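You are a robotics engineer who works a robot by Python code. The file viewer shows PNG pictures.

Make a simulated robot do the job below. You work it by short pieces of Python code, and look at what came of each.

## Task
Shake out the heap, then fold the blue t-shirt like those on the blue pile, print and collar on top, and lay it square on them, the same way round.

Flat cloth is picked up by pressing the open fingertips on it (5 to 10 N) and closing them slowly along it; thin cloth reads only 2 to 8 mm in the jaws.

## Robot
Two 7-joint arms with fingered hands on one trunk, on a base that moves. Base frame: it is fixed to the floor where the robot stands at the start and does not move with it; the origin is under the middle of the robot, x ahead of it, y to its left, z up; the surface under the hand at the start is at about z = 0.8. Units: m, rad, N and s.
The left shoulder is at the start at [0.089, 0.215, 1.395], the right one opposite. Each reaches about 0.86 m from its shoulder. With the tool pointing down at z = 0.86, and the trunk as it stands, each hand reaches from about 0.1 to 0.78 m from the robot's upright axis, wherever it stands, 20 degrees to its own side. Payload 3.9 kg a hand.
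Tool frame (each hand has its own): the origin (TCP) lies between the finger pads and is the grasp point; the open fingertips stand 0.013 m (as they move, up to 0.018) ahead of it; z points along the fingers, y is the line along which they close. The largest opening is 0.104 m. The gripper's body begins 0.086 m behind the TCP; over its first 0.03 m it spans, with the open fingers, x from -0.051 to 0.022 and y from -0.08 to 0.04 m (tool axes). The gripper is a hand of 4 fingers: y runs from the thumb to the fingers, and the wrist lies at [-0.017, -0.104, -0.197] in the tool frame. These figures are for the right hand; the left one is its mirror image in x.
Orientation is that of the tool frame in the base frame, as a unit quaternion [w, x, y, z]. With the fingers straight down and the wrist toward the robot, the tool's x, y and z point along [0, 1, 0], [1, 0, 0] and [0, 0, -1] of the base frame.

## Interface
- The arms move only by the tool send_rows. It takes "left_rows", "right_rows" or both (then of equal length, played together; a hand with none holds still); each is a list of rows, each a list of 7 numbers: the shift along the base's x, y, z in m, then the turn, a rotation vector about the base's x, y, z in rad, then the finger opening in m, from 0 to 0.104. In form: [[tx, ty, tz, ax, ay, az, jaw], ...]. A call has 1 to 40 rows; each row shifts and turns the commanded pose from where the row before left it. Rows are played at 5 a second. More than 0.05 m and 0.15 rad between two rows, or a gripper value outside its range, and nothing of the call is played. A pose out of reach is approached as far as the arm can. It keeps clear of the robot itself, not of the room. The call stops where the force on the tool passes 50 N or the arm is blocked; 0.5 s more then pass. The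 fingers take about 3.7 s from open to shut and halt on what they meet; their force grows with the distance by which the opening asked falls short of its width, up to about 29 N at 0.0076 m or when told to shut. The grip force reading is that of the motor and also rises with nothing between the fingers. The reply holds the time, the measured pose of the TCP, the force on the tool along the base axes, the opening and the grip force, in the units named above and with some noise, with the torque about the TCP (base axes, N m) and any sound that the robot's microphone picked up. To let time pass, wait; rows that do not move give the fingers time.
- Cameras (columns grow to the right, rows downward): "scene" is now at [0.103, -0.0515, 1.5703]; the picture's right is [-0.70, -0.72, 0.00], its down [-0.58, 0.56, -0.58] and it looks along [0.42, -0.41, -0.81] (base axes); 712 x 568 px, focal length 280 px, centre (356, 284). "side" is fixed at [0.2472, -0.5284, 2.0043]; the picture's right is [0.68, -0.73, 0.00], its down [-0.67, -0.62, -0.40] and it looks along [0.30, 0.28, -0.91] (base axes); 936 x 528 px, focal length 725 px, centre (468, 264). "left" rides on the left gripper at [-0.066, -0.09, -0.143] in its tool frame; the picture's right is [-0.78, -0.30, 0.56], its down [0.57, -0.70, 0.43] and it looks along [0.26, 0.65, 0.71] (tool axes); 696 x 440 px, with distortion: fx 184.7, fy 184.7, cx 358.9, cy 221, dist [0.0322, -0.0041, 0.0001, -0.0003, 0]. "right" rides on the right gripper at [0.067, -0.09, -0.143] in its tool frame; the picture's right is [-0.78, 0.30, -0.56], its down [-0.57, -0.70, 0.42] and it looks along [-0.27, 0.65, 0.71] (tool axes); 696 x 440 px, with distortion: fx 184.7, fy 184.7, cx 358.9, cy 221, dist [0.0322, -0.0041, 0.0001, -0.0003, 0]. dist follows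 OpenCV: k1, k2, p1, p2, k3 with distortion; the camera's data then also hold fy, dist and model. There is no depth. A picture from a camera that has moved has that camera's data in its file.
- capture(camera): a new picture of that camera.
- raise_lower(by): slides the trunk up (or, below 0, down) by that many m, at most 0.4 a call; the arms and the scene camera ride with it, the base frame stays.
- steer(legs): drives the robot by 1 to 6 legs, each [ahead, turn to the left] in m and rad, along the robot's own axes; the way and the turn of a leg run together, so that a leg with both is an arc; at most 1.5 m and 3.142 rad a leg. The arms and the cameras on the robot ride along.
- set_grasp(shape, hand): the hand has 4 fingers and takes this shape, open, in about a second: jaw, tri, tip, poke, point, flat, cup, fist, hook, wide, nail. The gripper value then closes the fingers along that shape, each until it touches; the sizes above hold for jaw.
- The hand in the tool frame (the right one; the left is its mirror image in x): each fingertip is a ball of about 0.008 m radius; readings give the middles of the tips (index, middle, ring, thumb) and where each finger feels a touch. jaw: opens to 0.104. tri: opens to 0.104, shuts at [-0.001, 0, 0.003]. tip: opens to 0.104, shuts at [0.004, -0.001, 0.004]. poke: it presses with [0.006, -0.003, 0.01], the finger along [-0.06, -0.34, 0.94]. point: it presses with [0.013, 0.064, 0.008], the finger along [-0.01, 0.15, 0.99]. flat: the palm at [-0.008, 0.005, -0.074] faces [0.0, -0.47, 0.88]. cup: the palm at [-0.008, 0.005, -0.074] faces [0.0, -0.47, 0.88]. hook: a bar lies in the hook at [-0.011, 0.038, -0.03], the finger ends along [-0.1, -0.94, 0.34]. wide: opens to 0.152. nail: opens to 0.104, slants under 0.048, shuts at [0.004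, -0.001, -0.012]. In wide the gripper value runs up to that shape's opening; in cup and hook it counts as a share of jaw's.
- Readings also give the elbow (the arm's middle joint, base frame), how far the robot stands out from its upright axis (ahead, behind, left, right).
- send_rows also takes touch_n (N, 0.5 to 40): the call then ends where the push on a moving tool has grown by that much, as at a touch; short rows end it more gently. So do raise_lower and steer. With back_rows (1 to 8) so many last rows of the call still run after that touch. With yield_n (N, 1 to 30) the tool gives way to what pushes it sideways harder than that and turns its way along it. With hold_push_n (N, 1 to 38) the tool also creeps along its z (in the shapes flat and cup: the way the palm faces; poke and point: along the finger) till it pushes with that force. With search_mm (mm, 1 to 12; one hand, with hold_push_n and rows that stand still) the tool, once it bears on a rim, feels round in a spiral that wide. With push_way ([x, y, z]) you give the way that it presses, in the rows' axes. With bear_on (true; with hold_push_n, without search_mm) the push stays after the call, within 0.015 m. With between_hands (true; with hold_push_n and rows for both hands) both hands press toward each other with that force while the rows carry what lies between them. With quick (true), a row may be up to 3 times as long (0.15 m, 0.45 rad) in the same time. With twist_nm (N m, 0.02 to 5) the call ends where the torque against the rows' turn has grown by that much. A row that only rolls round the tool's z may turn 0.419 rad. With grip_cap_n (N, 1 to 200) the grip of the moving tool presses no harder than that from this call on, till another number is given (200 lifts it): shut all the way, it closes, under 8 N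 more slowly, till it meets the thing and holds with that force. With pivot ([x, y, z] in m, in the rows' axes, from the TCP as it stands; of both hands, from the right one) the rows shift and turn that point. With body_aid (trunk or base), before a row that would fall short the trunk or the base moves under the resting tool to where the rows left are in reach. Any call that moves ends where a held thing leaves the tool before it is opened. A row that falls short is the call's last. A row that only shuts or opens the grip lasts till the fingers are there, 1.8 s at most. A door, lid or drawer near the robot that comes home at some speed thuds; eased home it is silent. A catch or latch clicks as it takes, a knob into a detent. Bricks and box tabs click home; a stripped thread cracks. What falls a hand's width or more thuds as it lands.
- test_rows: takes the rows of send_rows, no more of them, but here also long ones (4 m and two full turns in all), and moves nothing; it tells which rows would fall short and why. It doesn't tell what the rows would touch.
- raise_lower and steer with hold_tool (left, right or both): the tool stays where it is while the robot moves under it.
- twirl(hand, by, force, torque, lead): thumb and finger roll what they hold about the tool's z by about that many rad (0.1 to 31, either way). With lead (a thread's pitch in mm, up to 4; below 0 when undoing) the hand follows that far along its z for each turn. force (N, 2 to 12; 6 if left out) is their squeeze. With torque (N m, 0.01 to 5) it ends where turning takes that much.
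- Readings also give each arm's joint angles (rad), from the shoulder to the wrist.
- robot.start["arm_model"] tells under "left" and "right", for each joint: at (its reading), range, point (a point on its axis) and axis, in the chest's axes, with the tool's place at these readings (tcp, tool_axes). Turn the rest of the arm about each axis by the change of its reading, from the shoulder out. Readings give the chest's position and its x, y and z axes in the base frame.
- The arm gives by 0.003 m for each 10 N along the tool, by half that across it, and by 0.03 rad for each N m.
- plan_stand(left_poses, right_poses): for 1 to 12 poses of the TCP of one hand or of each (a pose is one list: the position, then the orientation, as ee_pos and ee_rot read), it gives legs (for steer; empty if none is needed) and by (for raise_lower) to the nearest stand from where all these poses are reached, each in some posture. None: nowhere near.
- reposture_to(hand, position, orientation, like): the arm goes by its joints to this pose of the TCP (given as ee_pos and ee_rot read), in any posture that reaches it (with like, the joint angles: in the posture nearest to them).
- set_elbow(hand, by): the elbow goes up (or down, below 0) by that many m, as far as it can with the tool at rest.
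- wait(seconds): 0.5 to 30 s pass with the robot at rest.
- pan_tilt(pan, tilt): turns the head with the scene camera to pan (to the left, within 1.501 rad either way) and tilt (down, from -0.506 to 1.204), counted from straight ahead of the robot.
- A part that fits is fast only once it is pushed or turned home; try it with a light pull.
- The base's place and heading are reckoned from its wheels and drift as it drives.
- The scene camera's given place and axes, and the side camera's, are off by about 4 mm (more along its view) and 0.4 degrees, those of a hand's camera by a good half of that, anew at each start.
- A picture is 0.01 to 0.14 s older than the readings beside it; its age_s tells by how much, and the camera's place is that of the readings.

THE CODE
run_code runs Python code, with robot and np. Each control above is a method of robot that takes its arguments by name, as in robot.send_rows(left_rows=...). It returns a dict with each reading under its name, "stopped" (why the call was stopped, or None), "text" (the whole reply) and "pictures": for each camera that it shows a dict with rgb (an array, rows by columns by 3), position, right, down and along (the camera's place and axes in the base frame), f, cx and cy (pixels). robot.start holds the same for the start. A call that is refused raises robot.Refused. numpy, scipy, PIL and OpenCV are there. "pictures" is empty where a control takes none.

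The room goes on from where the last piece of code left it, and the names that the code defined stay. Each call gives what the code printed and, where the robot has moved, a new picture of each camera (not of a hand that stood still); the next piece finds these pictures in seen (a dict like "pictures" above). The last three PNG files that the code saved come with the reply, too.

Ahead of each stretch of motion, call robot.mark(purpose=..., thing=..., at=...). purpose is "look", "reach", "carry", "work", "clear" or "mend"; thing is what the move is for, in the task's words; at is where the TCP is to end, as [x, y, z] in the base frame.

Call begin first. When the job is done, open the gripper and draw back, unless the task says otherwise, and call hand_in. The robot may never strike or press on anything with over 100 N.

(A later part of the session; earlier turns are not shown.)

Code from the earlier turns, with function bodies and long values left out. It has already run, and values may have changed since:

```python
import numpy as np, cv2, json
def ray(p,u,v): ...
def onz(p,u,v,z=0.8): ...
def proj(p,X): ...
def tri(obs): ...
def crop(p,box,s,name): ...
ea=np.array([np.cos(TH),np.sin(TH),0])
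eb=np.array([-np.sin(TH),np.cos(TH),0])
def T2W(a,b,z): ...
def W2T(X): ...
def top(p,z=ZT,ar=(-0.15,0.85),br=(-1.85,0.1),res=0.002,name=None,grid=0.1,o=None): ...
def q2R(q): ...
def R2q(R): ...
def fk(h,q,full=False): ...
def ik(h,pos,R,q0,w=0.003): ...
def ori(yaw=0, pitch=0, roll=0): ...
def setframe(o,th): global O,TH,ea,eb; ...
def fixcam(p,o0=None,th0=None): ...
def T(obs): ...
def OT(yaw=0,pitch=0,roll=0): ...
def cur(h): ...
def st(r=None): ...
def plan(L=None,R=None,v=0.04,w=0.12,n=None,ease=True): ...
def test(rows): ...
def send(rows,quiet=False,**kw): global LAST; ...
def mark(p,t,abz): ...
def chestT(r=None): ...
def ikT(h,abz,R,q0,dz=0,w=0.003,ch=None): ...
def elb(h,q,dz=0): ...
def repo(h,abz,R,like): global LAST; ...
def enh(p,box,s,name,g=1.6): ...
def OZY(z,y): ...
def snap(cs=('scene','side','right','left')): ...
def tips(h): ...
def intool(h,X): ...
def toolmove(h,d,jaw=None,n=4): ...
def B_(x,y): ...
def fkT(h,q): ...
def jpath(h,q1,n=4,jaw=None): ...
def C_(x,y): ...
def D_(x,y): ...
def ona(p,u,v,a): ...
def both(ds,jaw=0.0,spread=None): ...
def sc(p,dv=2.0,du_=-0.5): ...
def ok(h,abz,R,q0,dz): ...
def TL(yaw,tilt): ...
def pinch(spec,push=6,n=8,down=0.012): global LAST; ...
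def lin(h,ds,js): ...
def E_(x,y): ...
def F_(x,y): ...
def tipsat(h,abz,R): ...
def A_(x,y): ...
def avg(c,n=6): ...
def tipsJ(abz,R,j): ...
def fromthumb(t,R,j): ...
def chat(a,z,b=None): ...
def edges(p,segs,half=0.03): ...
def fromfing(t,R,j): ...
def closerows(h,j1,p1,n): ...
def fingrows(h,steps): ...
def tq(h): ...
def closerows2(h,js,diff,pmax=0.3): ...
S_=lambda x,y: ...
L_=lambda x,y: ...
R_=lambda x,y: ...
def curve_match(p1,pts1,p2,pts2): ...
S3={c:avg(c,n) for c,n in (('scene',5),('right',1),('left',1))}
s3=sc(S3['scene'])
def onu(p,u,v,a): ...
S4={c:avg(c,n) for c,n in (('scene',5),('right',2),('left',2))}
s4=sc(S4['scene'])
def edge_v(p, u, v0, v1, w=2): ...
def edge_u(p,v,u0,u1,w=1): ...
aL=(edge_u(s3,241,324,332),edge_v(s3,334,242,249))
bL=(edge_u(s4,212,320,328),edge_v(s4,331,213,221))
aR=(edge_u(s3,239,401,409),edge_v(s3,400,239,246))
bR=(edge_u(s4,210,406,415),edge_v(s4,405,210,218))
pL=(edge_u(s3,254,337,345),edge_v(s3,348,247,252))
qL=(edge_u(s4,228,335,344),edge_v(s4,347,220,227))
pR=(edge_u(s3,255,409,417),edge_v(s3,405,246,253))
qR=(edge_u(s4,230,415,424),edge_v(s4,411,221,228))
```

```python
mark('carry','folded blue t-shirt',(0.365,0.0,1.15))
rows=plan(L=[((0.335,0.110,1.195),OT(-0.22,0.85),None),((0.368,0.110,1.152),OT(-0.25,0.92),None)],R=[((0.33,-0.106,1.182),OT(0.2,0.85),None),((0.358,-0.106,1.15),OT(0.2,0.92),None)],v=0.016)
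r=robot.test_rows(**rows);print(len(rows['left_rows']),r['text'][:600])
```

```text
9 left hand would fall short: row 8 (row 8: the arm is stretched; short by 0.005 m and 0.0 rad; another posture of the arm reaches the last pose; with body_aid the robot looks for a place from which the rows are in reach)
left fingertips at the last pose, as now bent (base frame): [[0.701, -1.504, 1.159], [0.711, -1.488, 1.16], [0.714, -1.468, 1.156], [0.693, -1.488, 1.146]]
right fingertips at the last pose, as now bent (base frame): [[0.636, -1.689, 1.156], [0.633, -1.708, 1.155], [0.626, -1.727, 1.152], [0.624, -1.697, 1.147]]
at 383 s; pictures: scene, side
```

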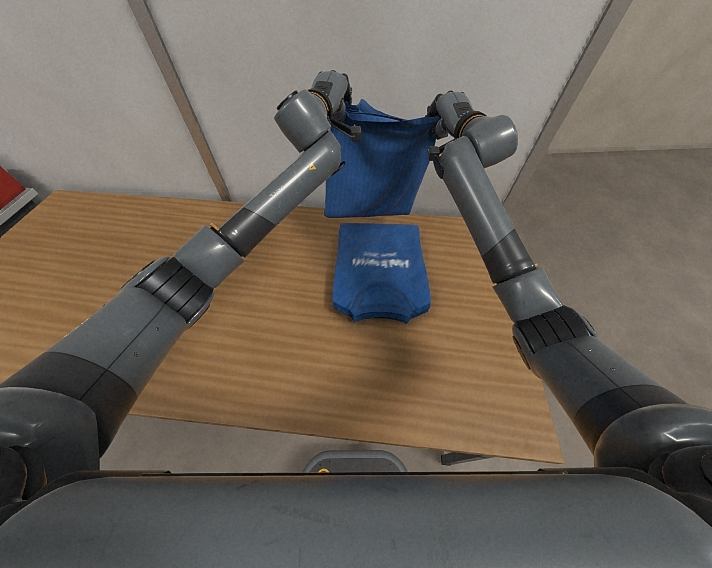

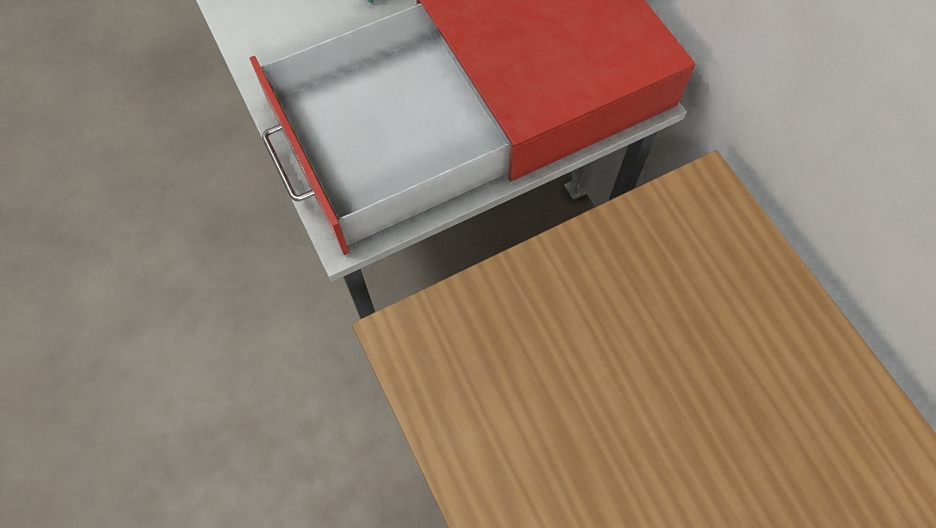

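```python
mark('carry','folded blue t-shirt',(0.37,0.0,1.155))
LAST=robot.steer(legs=[[0.03,0]]);st()
rows=plan(L=[((0.352,0.110,1.195),OT(-0.2,0.85),None),((0.375,0.110,1.157),OT(-0.2,0.9),None)],R=[((0.347,-0.106,1.182),OT(0.2,0.85),None),((0.368,-0.106,1.155),OT(0.2,0.9),None)],v=0.014)
t=robot.test_rows(**rows)['text'];print(t[:200])
if 'every row' in t and not LAST['stopped']: send(rows)
```

```text
t 384.7 stopped None chest [-0.509  0.062  1.315] head 0.027
  left [0.3131 0.1096 1.2216] F [-0.4, 0.4, -1.3] w 0.0051 g 29.0 q [0.981, 0.363, -0.654, 1.23, -0.035, -0.648, 0.888] elb [-0.18  0.33  1.19]
  right [ 0.3134 -0.1058  1.1916] F [1.7, 0.9, -1.3] w 0.0038 g 28.9 q [0.724, 0.377, -0.241, 1.386, 0.183, -0.623, 0.353] elb [-0.21 -0.22  1.14]
every row is in reach
left fingertips at the last pose, as now bent (base frame): [[0.705, -1.504, 1.168], [0.714, -1.488, 1.168], [0.716, -1.467, 1.165], [0.696, -1.489, 1.155]]
right fingertips at t
t 388.1 stopped None chest [-0.514  0.062  1.316] head 0.027
  left [0.3708 0.1099 1.1603] F [-0.7, 0.0, -1.0] w 0.0051 g 29.3 q [1.143, 0.267, -0.709, 0.494, -1.543, -0.147, 2.454] elb [-0.16  0.29  1.22]
  right [ 0.3638 -0.106   1.1577] F [1.3, 0.6, -1.1] w 0.0038 g 29.3 q [0.82, 0.253, -0.175, 0.984, 0.082, -0.199, 0.311] elb [-0.19 -0.19  1.15]
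  > left joints allow a turn about the tool's z of: [0.0, -0.873]
  > right joints allow a turn about the tool's z of: [0.349, -1.047]
at 388 s; pictures: scene, right, left, side
```

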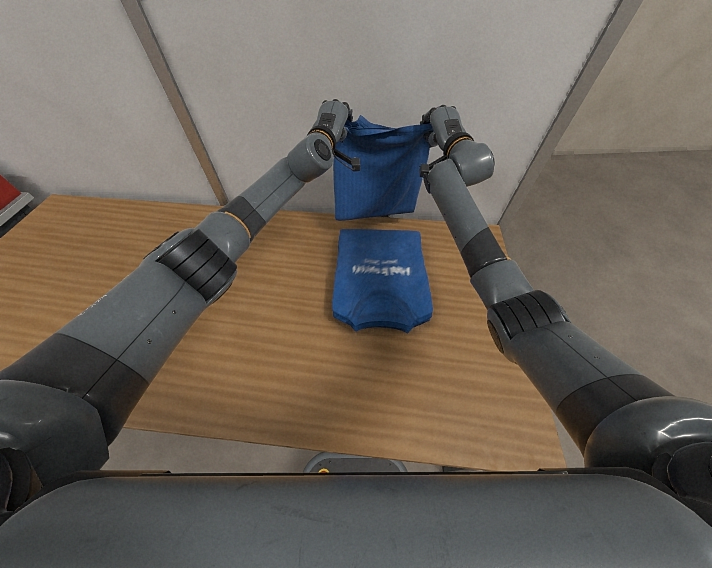

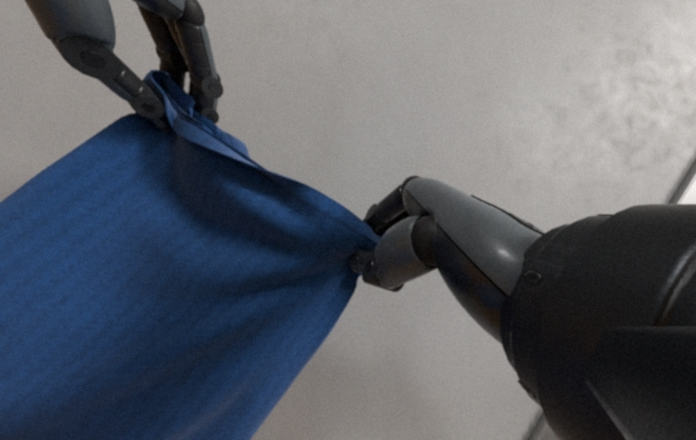

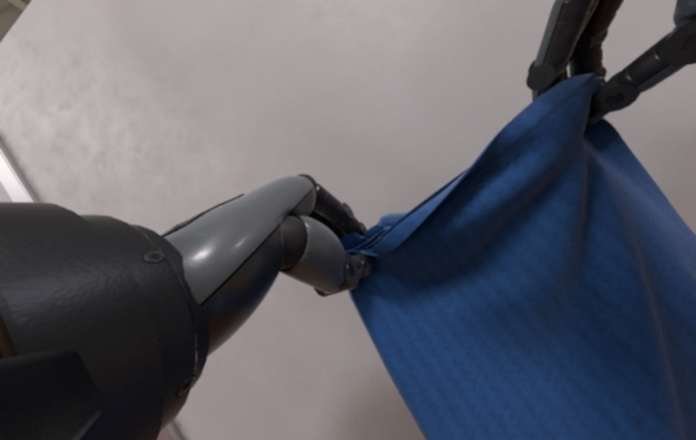

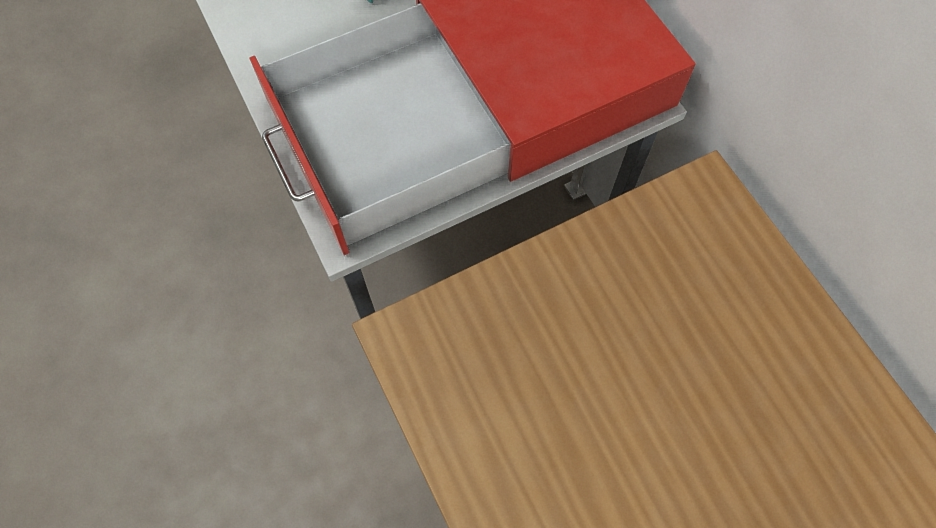

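```python
S5=avg('scene',4);s5=sc(S5)
enh(S5,(300,90,460,340),4.4,'a.png',1.4)
top(s5,0.85,(-0.12,0.46),(-0.25,0.25),0.0006,'b.png',grid=0.05)
cL=(edge_u(s5,214,331,339),edge_v(s5,342,216,224));cR=(edge_u(s5,208,411,419),edge_v(s5,409,209,217))
for a in (0.33,0.35,0.37,0.39): print(a,onu(s5,*cL,a),onu(s5,*cR,a))
def layrows(wp,v=0.018,dv=0.002):
    return plan(L=[((u,0.108+dv,z),OT(-0.2,p),None) for u,z,p in wp],R=[((u,-0.108+dv,z),OT(0.2,p),None) for u,z,p in wp],v=v)
wp=[(0.355,1.128,0.9),(0.29,1.108,0.88),(0.18,1.015,0.86),(0.10,0.94,0.86),(0.06,0.895,0.86),(0.035,0.873,0.86)]
rows=layrows(wp);print(len(rows['left_rows']),robot.test_rows(**rows)['text'][:400])
```

```text
0.33 [0.33  0.153 0.885] [ 0.33  -0.106  0.924]
0.35 [0.35  0.155 0.867] [ 0.35  -0.11   0.908]
0.37 [0.37  0.158 0.85 ] [ 0.37  -0.115  0.891]
0.39 [0.39  0.16  0.832] [ 0.39  -0.12   0.875]
27 every row is in reach
left fingertips at the last pose, as now bent (base frame): [[0.382, -1.412, 0.88], [0.392, -1.395, 0.881], [0.393, -1.374, 0.877], [0.373, -1.396, 0.868]]
right fingertips at the last pose, as now bent (base frame): [[0.326, -1.6, 0.879], [0.323, -1.619, 0.879], [0.316, -1.637, 0.876], [0.313, -1.608, 0.871]]
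at 389 s; pictures: scene, side, a.png, b.png
```

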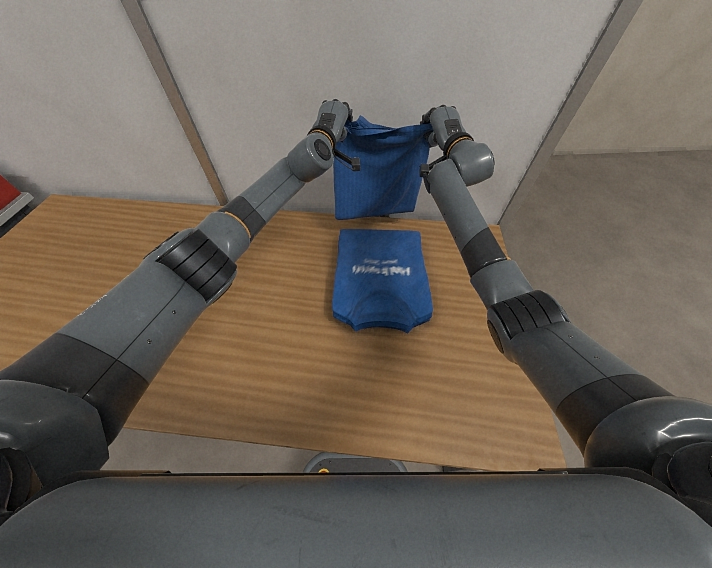

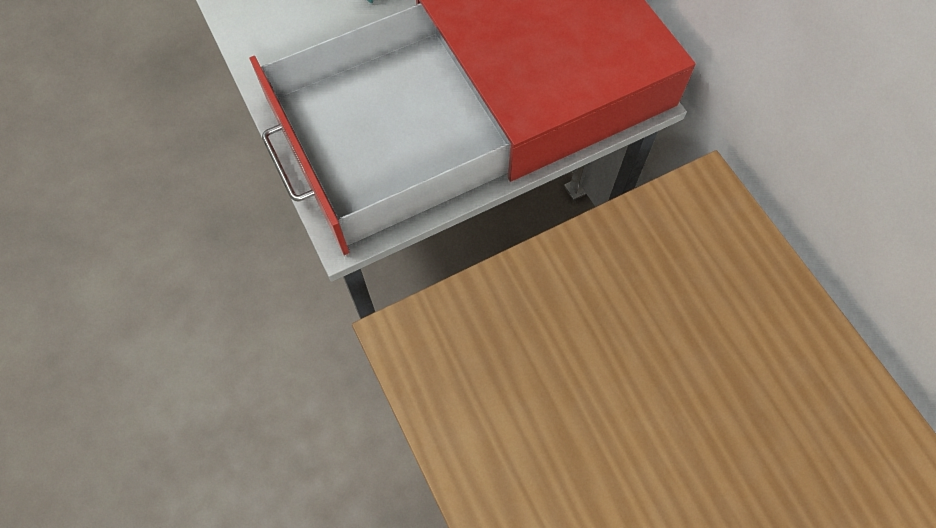

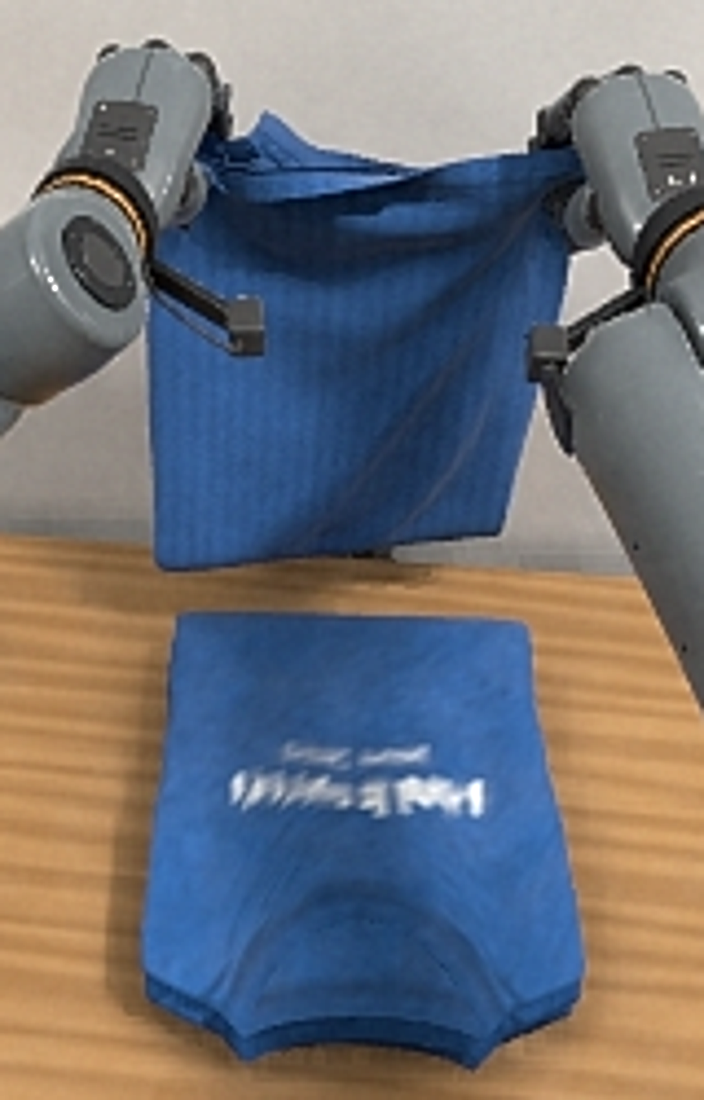

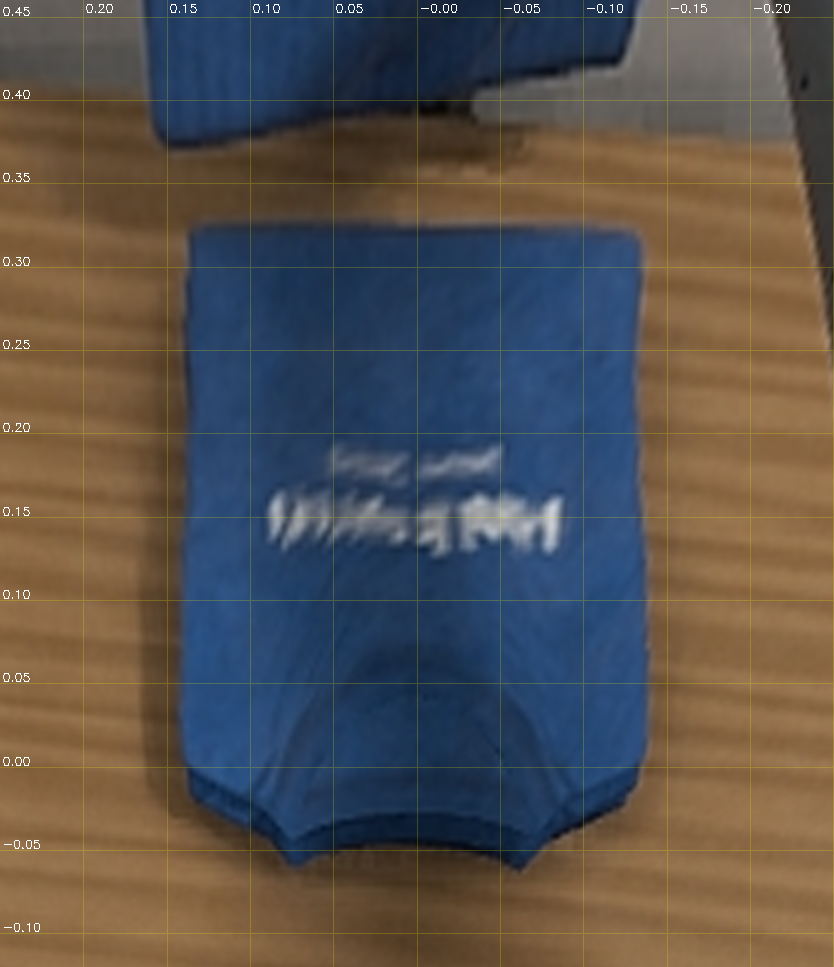

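```python
mark('carry','folded blue t-shirt',(0.07,-0.012,0.90))
wp=[(0.355,1.126,0.9),(0.30,1.108,0.88),(0.19,1.017,0.86),(0.11,0.942,0.86),(0.07,0.902,0.86)]
rows=layrows(wp,v=0.017,dv=-0.012)
t=robot.test_rows(**rows)['text'];print(len(rows['left_rows']),t[:60])
if 'every row' in t: send(rows)
S6={c:avg(c,n) for c,n in (('scene',3),)}
s6=sc(S6['scene'])
enh(S6['scene'],(290,200,480,370),5.5,'a.png',1.4)
top(s6,0.865,(-0.12,0.42),(-0.25,0.25),0.0006,'b.png',grid=0.05)
```

```text
26 every row is in reach
left fingertips at the last pose, as n
t 394.5 stopped None chest [-0.514  0.061  1.315] head 0.027
  left [0.0699 0.096  0.9011] F [0.1, 0.0, -0.7] w 0.0051 g 29.0 q [0.183, 0.414, -0.852, 1.363, -1.613, -0.59, 2.173] elb [-0.38  0.38  1.05]
  right [ 0.0697 -0.1203  0.9022] F [2.0, 0.1, -0.6] w 0.0038 g 28.8 q [-0.227, 0.089, -0.215, 1.628, -0.15, 0.115, 0.194] elb [-0.48 -0.18  1.03]
  > left joints allow a turn about the tool's z of: [2.443, -1.047]
  > right joints allow a turn about the tool's z of: [0.175, -5.411]
at 395 s; pictures: scene, right, left, side, a.png, b.png
```

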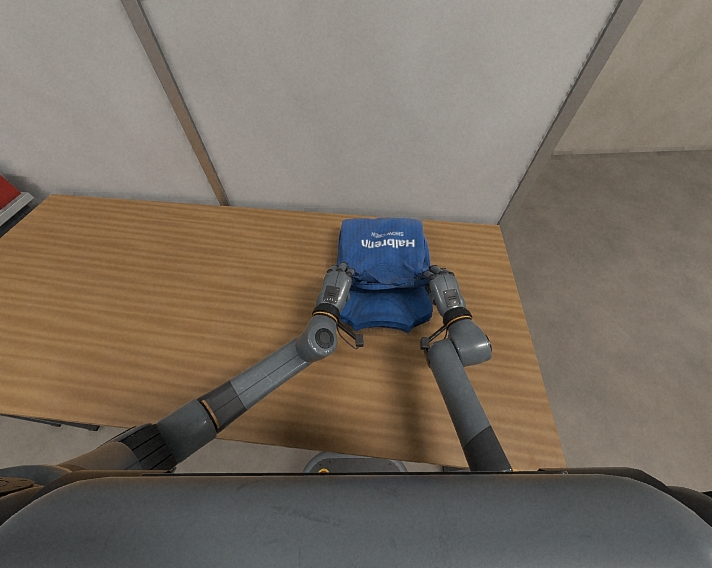

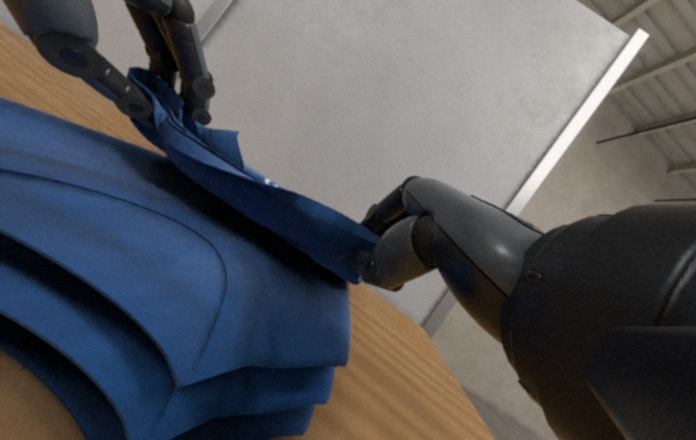

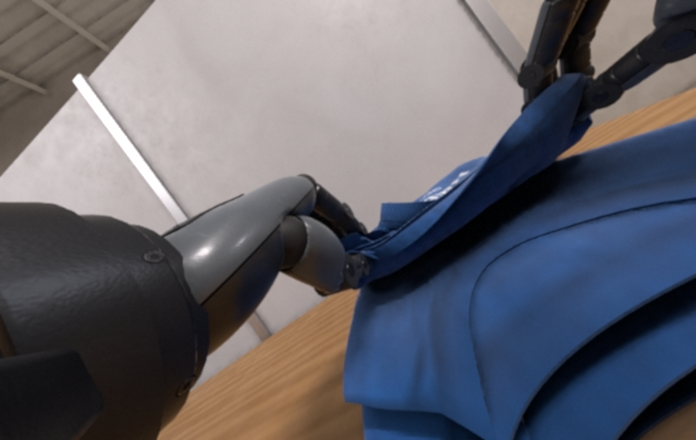

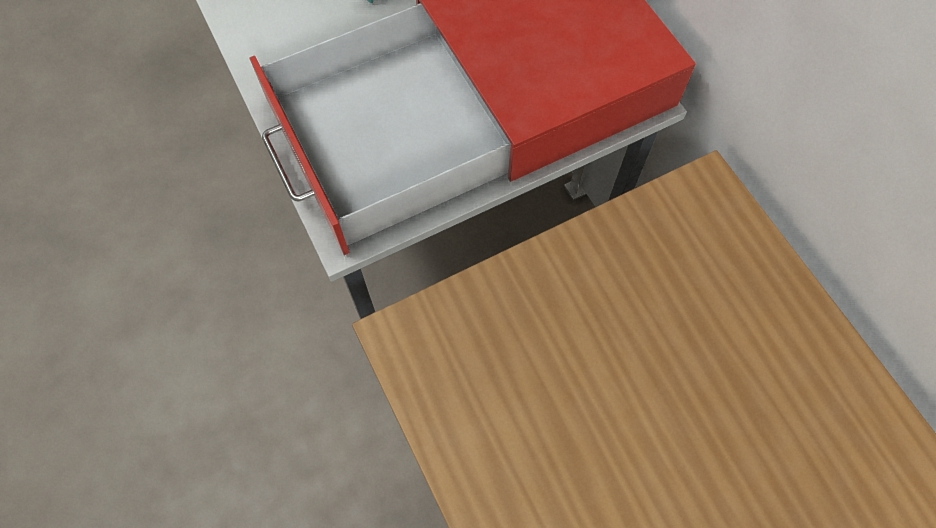

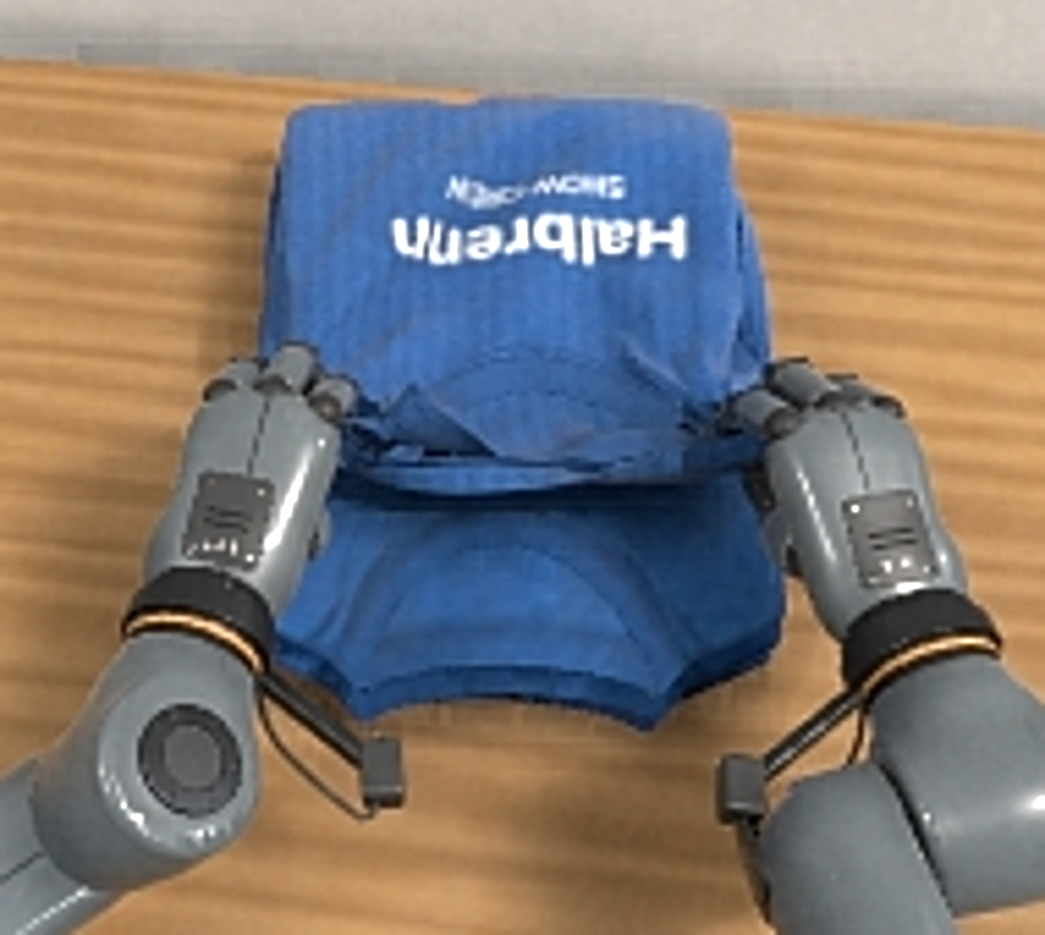

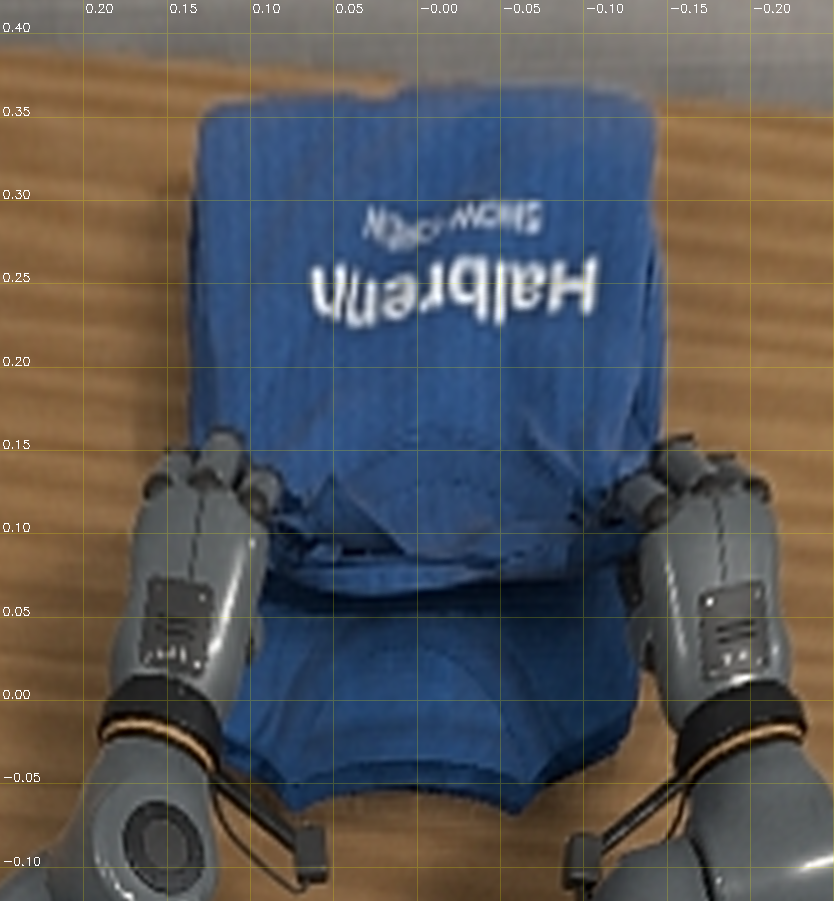

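```python
st()
S7={c:avg(c,n) for c,n in (('scene',6),('left',3),('right',3))}
s7=sc(S7['scene'])
enh(S7['scene'],(330,210,440,300),10,'a.png',1.5)
enh(S7['left'],(320,30,640,310),3.5,'b.png',1.9)
enh(S7['right'],(90,30,410,310),3.5,'c.png',1.9)
```

```text
t 394.5 stopped None chest [-0.514  0.061  1.315] head 0.027
  left [0.0699 0.096  0.9011] F [0.1, 0.0, -0.7] w 0.0051 g 29.0 q [0.183, 0.414, -0.852, 1.363, -1.613, -0.59, 2.173] elb [-0.38  0.38  1.05]
  right [ 0.0697 -0.1203  0.9022] F [2.0, 0.1, -0.6] w 0.0038 g 28.8 q [-0.227, 0.089, -0.215, 1.628, -0.15, 0.115, 0.194] elb [-0.48 -0.18  1.03]
  > left joints allow a turn about the tool's z of: [2.443, -1.047]
  > right joints allow a turn about the tool's z of: [0.175, -5.411]
at 402 s; pictures: a.png, b.png, c.png
```

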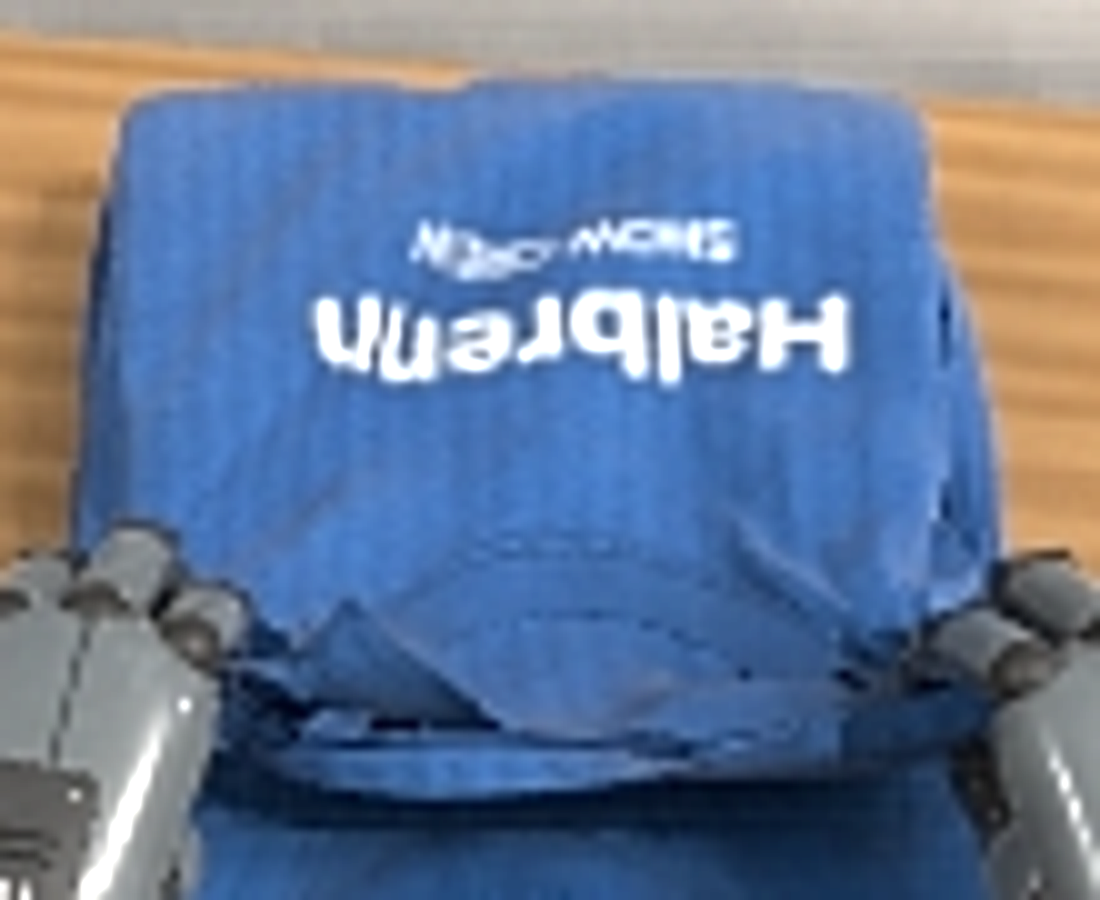

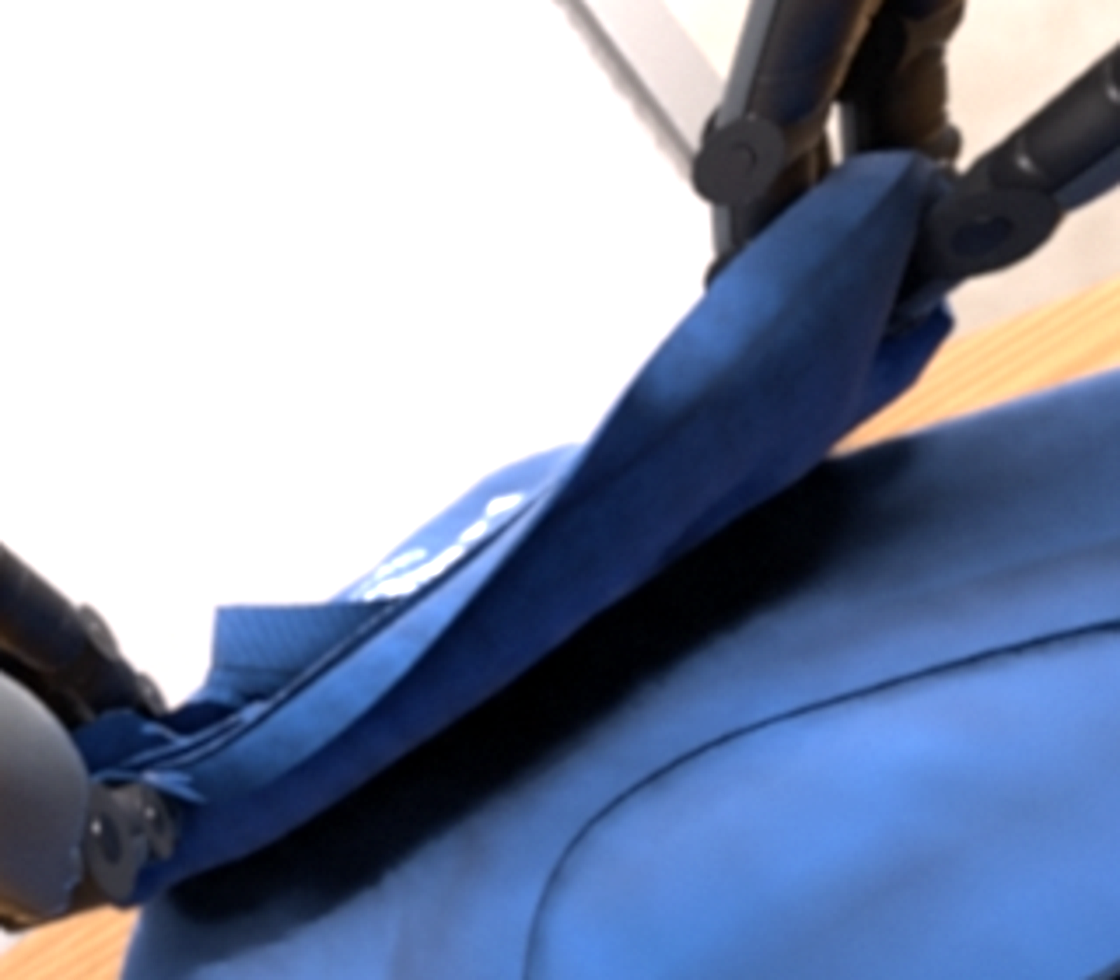

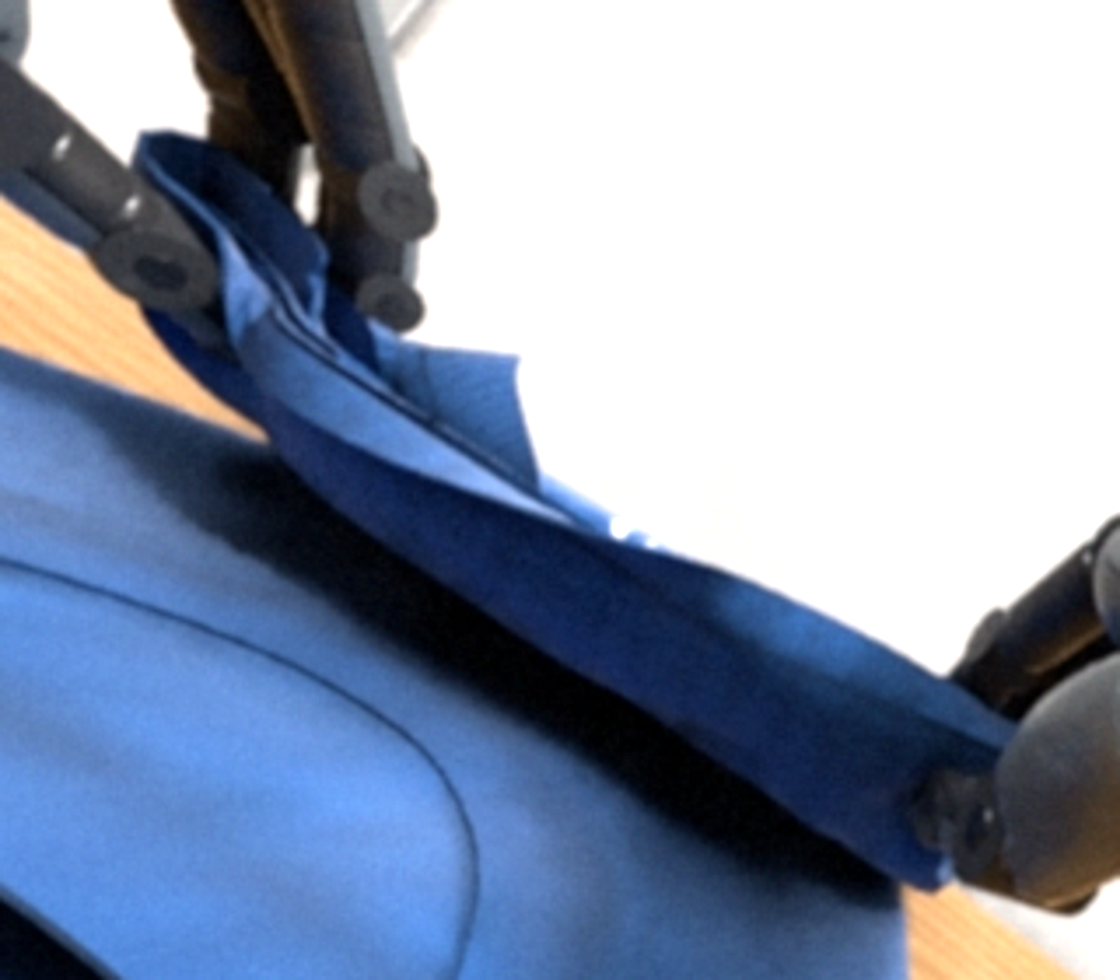

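```python
st()
L7,R7=S7['left'],S7['right']
print('H',T([(s7,410.5,243.5),(L7,320+505/3.5,30+502/3.5)]))
print('left neck',T([(s7,330+35.0,210+60.0),(L7,320+217/3.5,30+607/3.5),(R7,90+518/3.5,30+357/3.5)]))
curve_match(L7,[(320+570/3.5,30+443/3.5),(320+500/3.5,30+470/3.5),(320+420/3.5,30+530/3.5)],s7,[(343,220),(360,218.5),(378,218),(400,217.6),(415,219),(422,221)])
for z in (0.86,0.87,0.88,0.89,0.90):
    print(z,'H',np.round(W2T(onz(s7,410.5,243.5,z)),3),'n',np.round(W2T(onz(s7,364,243.5,z)),3),'seam',np.round(W2T(onz(s7,388,264,z)),3),'farL',np.round(W2T(onz(s7,342.3,220,z)),3),'farR',np.round(W2T(onz(s7,422.3,220,z)),3))
for nm,p in (('L',L7),('R',R7)): print(nm,np.round(W2T(p['position']),3))
enh(S7['left'],(300,150,696,440),2.8,'b.png',1.6)
enh(S7['right'],(0,60,400,440),2.6,'c.png',1.6)
```

```text
t 394.5 stopped None chest [-0.514  0.061  1.315] head 0.027
  left [0.0699 0.096  0.9011] F [0.1, 0.0, -0.7] w 0.0051 g 29.0 q [0.183, 0.414, -0.852, 1.363, -1.613, -0.59, 2.173] elb [-0.38  0.38  1.05]
  right [ 0.0697 -0.1203  0.9022] F [2.0, 0.1, -0.6] w 0.0038 g 28.8 q [-0.227, 0.089, -0.215, 1.628, -0.15, 0.115, 0.194] elb [-0.48 -0.18  1.03]
  > left joints allow a turn about the tool's z of: [2.443, -1.047]
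  > right joints allow a turn about the tool's z of: [0.175, -5.411]
H (array([ 0.207, -0.092,  0.9  ]), [array([1.7, 1.1]), array([-4.2,  1.6])])
left neck (array([0.081, 0.048, 0.933]), [array([ 1.4, -0.9]), array([-0.4,  0.6]), array([-4.9, -1.8])])
(482.8571428571429, 156.57142857142856) [ 35.4 422.  221. ] [ 0.278 -0.149  0.908]
(462.8571428571429, 164.28571428571428) [ 13.4 422.  221. ] [ 0.293 -0.138  0.91 ]
(440.0, 181.42857142857142) [3.000e-01 4.134e+02 2.189e+02] [ 0.318 -0.105  0.904]
0.86 H [ 0.25  -0.097  0.86 ] n [0.246 0.054 0.86 ] seam [ 0.162 -0.02   0.86 ] farL [0.356 0.13  0.86 ] farR [ 0.363 -0.147  0.86 ]
0.87 H [ 0.24  -0.094  0.87 ] n [0.236 0.054 0.87 ] seam [ 0.153 -0.019  0.87 ] farL [0.345 0.129 0.87 ] farR [ 0.352 -0.144  0.87 ]
0.88 H [ 0.23  -0.092  0.88 ] n [0.227 0.054 0.88 ] seam [ 0.145 -0.018  0.88 ] farL [0.334 0.128 0.88 ] farR [ 0.34  -0.141  0.88 ]
0.89 H [ 0.221 -0.089  0.89 ] n [0.217 0.054 0.89 ] seam [ 0.137 -0.016  0.89 ] farL [0.322 0.127 0.89 ] farR [ 0.329 -0.138  0.89 ]
0.9 H [ 0.211 -0.087  0.9  ] n [0.207 0.054 0.9  ] seam [ 0.128 -0.015  0.9  ] farL [0.311 0.126 0.9  ] farR [ 0.317 -0.134  0.9  ]
L [-0.108  0.063  0.928]
R [-0.108 -0.088  0.928]
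at 402 s; pictures: b.png, c.png
```

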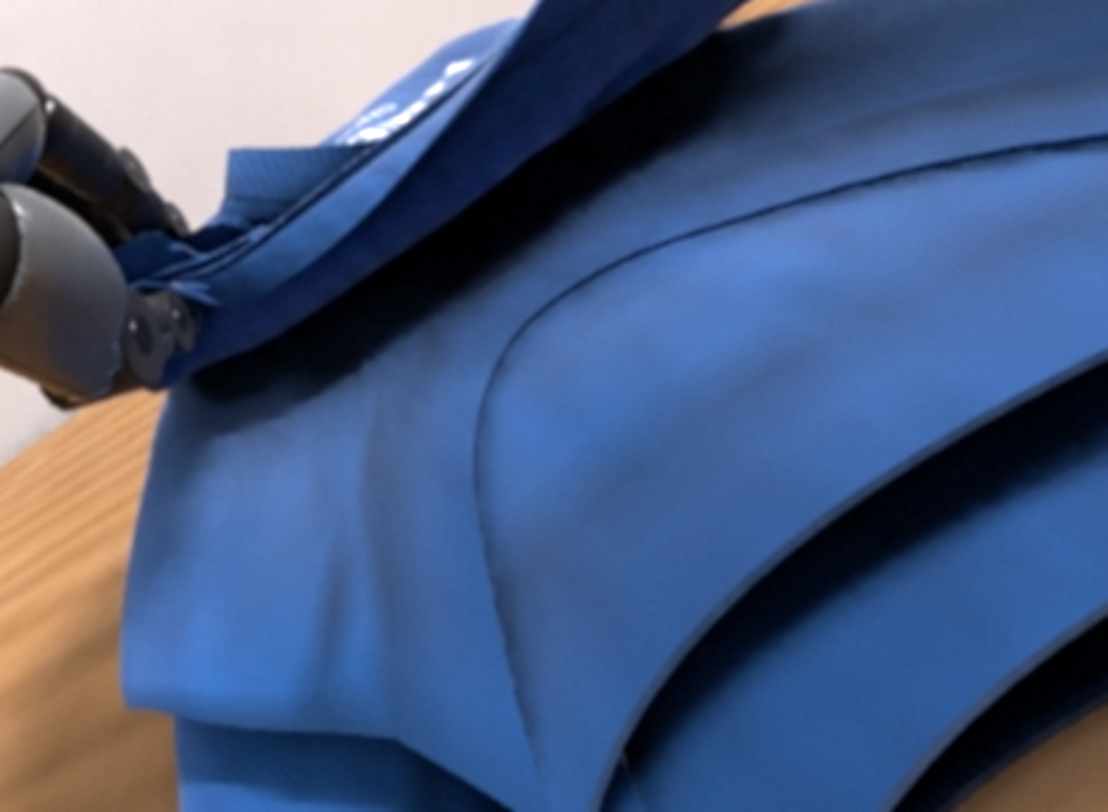

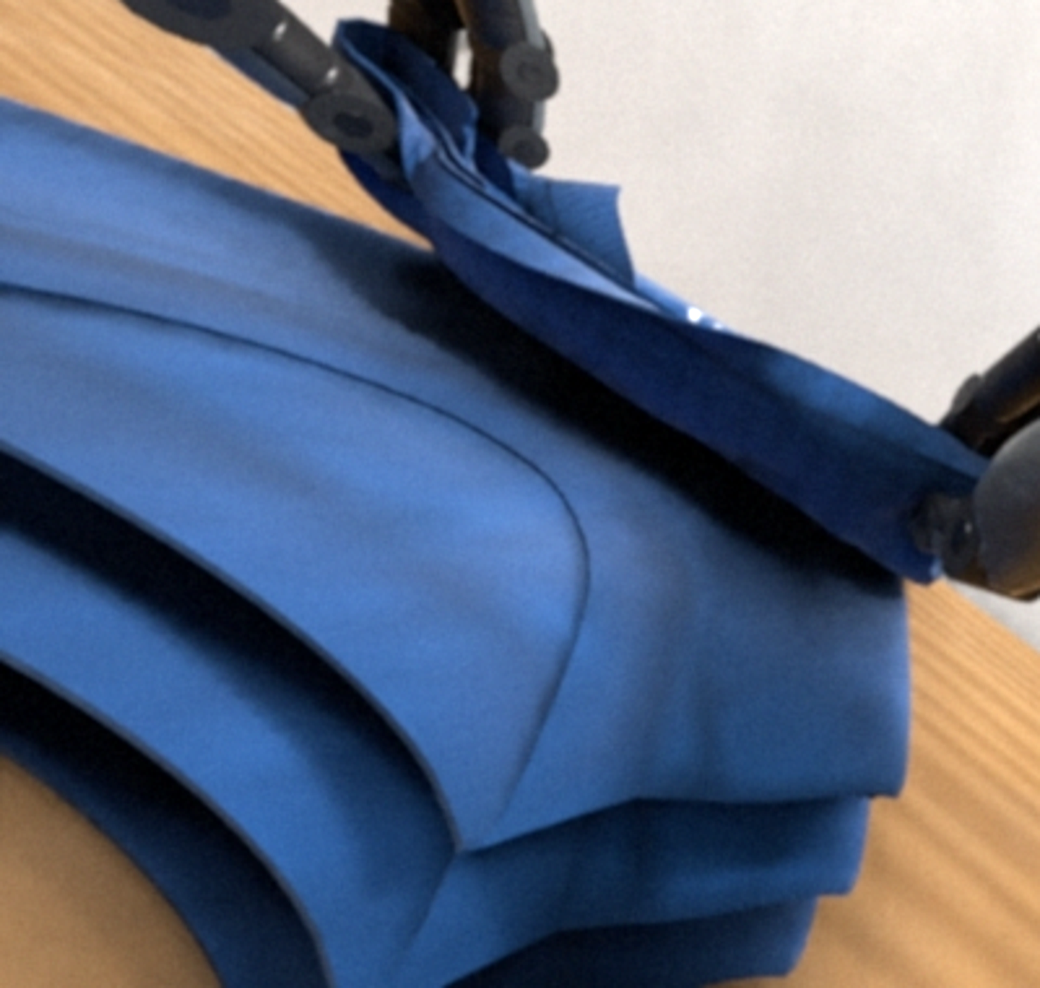

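```python
mark('carry','folded blue t-shirt',(0.026,-0.003,0.882))
rows=plan(L=[((0.026,0.108,0.882),OT(-0.2,1.0),None)],R=[((0.026,-0.115,0.882),OT(0.2,1.0),None)],v=0.008,w=0.04)
t=robot.test_rows(**rows)['text'];print(len(rows['left_rows']),t[:200])
if 'every row' in t: send(rows)
S8={c:avg(c,n) for c,n in (('scene',5),('left',2),('right',2))}
s8=sc(S8['scene'])
enh(S8['scene'],(320,210,450,340),8,'a.png',1.5)
top(s8,0.88,(-0.12,0.42),(-0.25,0.25),0.0006,'b.png',grid=0.05)
```

```text
8 every row is in reach
left fingertips at the last pose, as now bent (base frame): [[0.372, -1.411, 0.891], [0.382, -1.394, 0.893], [0.383, -1.374, 0.887], [0.364, -1.396, 0.877]]
right fingertips at t
t 404.3 stopped None chest [-0.515  0.062  1.315] head 0.027
  left [0.0254 0.1076 0.8828] F [0.2, -0.4, -0.3] w 0.0051 g 29.4 q [0.159, 0.489, -0.967, 1.326, -1.841, -0.815, 2.442] elb [-0.39  0.4   1.06]
  right [ 0.0254 -0.1146  0.8823] F [2.3, -0.3, 0.4] w 0.0038 g 29.1 q [-0.337, 0.031, -0.216, 1.566, -0.141, 0.405, 0.106] elb [-0.51 -0.16  1.03]
  > left joints allow a turn about the tool's z of: [2.793, -1.571]
  > right joints allow a turn about the tool's z of: [0.175, -5.411]
at 404 s; pictures: scene, right, left, side, a.png, b.png
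```

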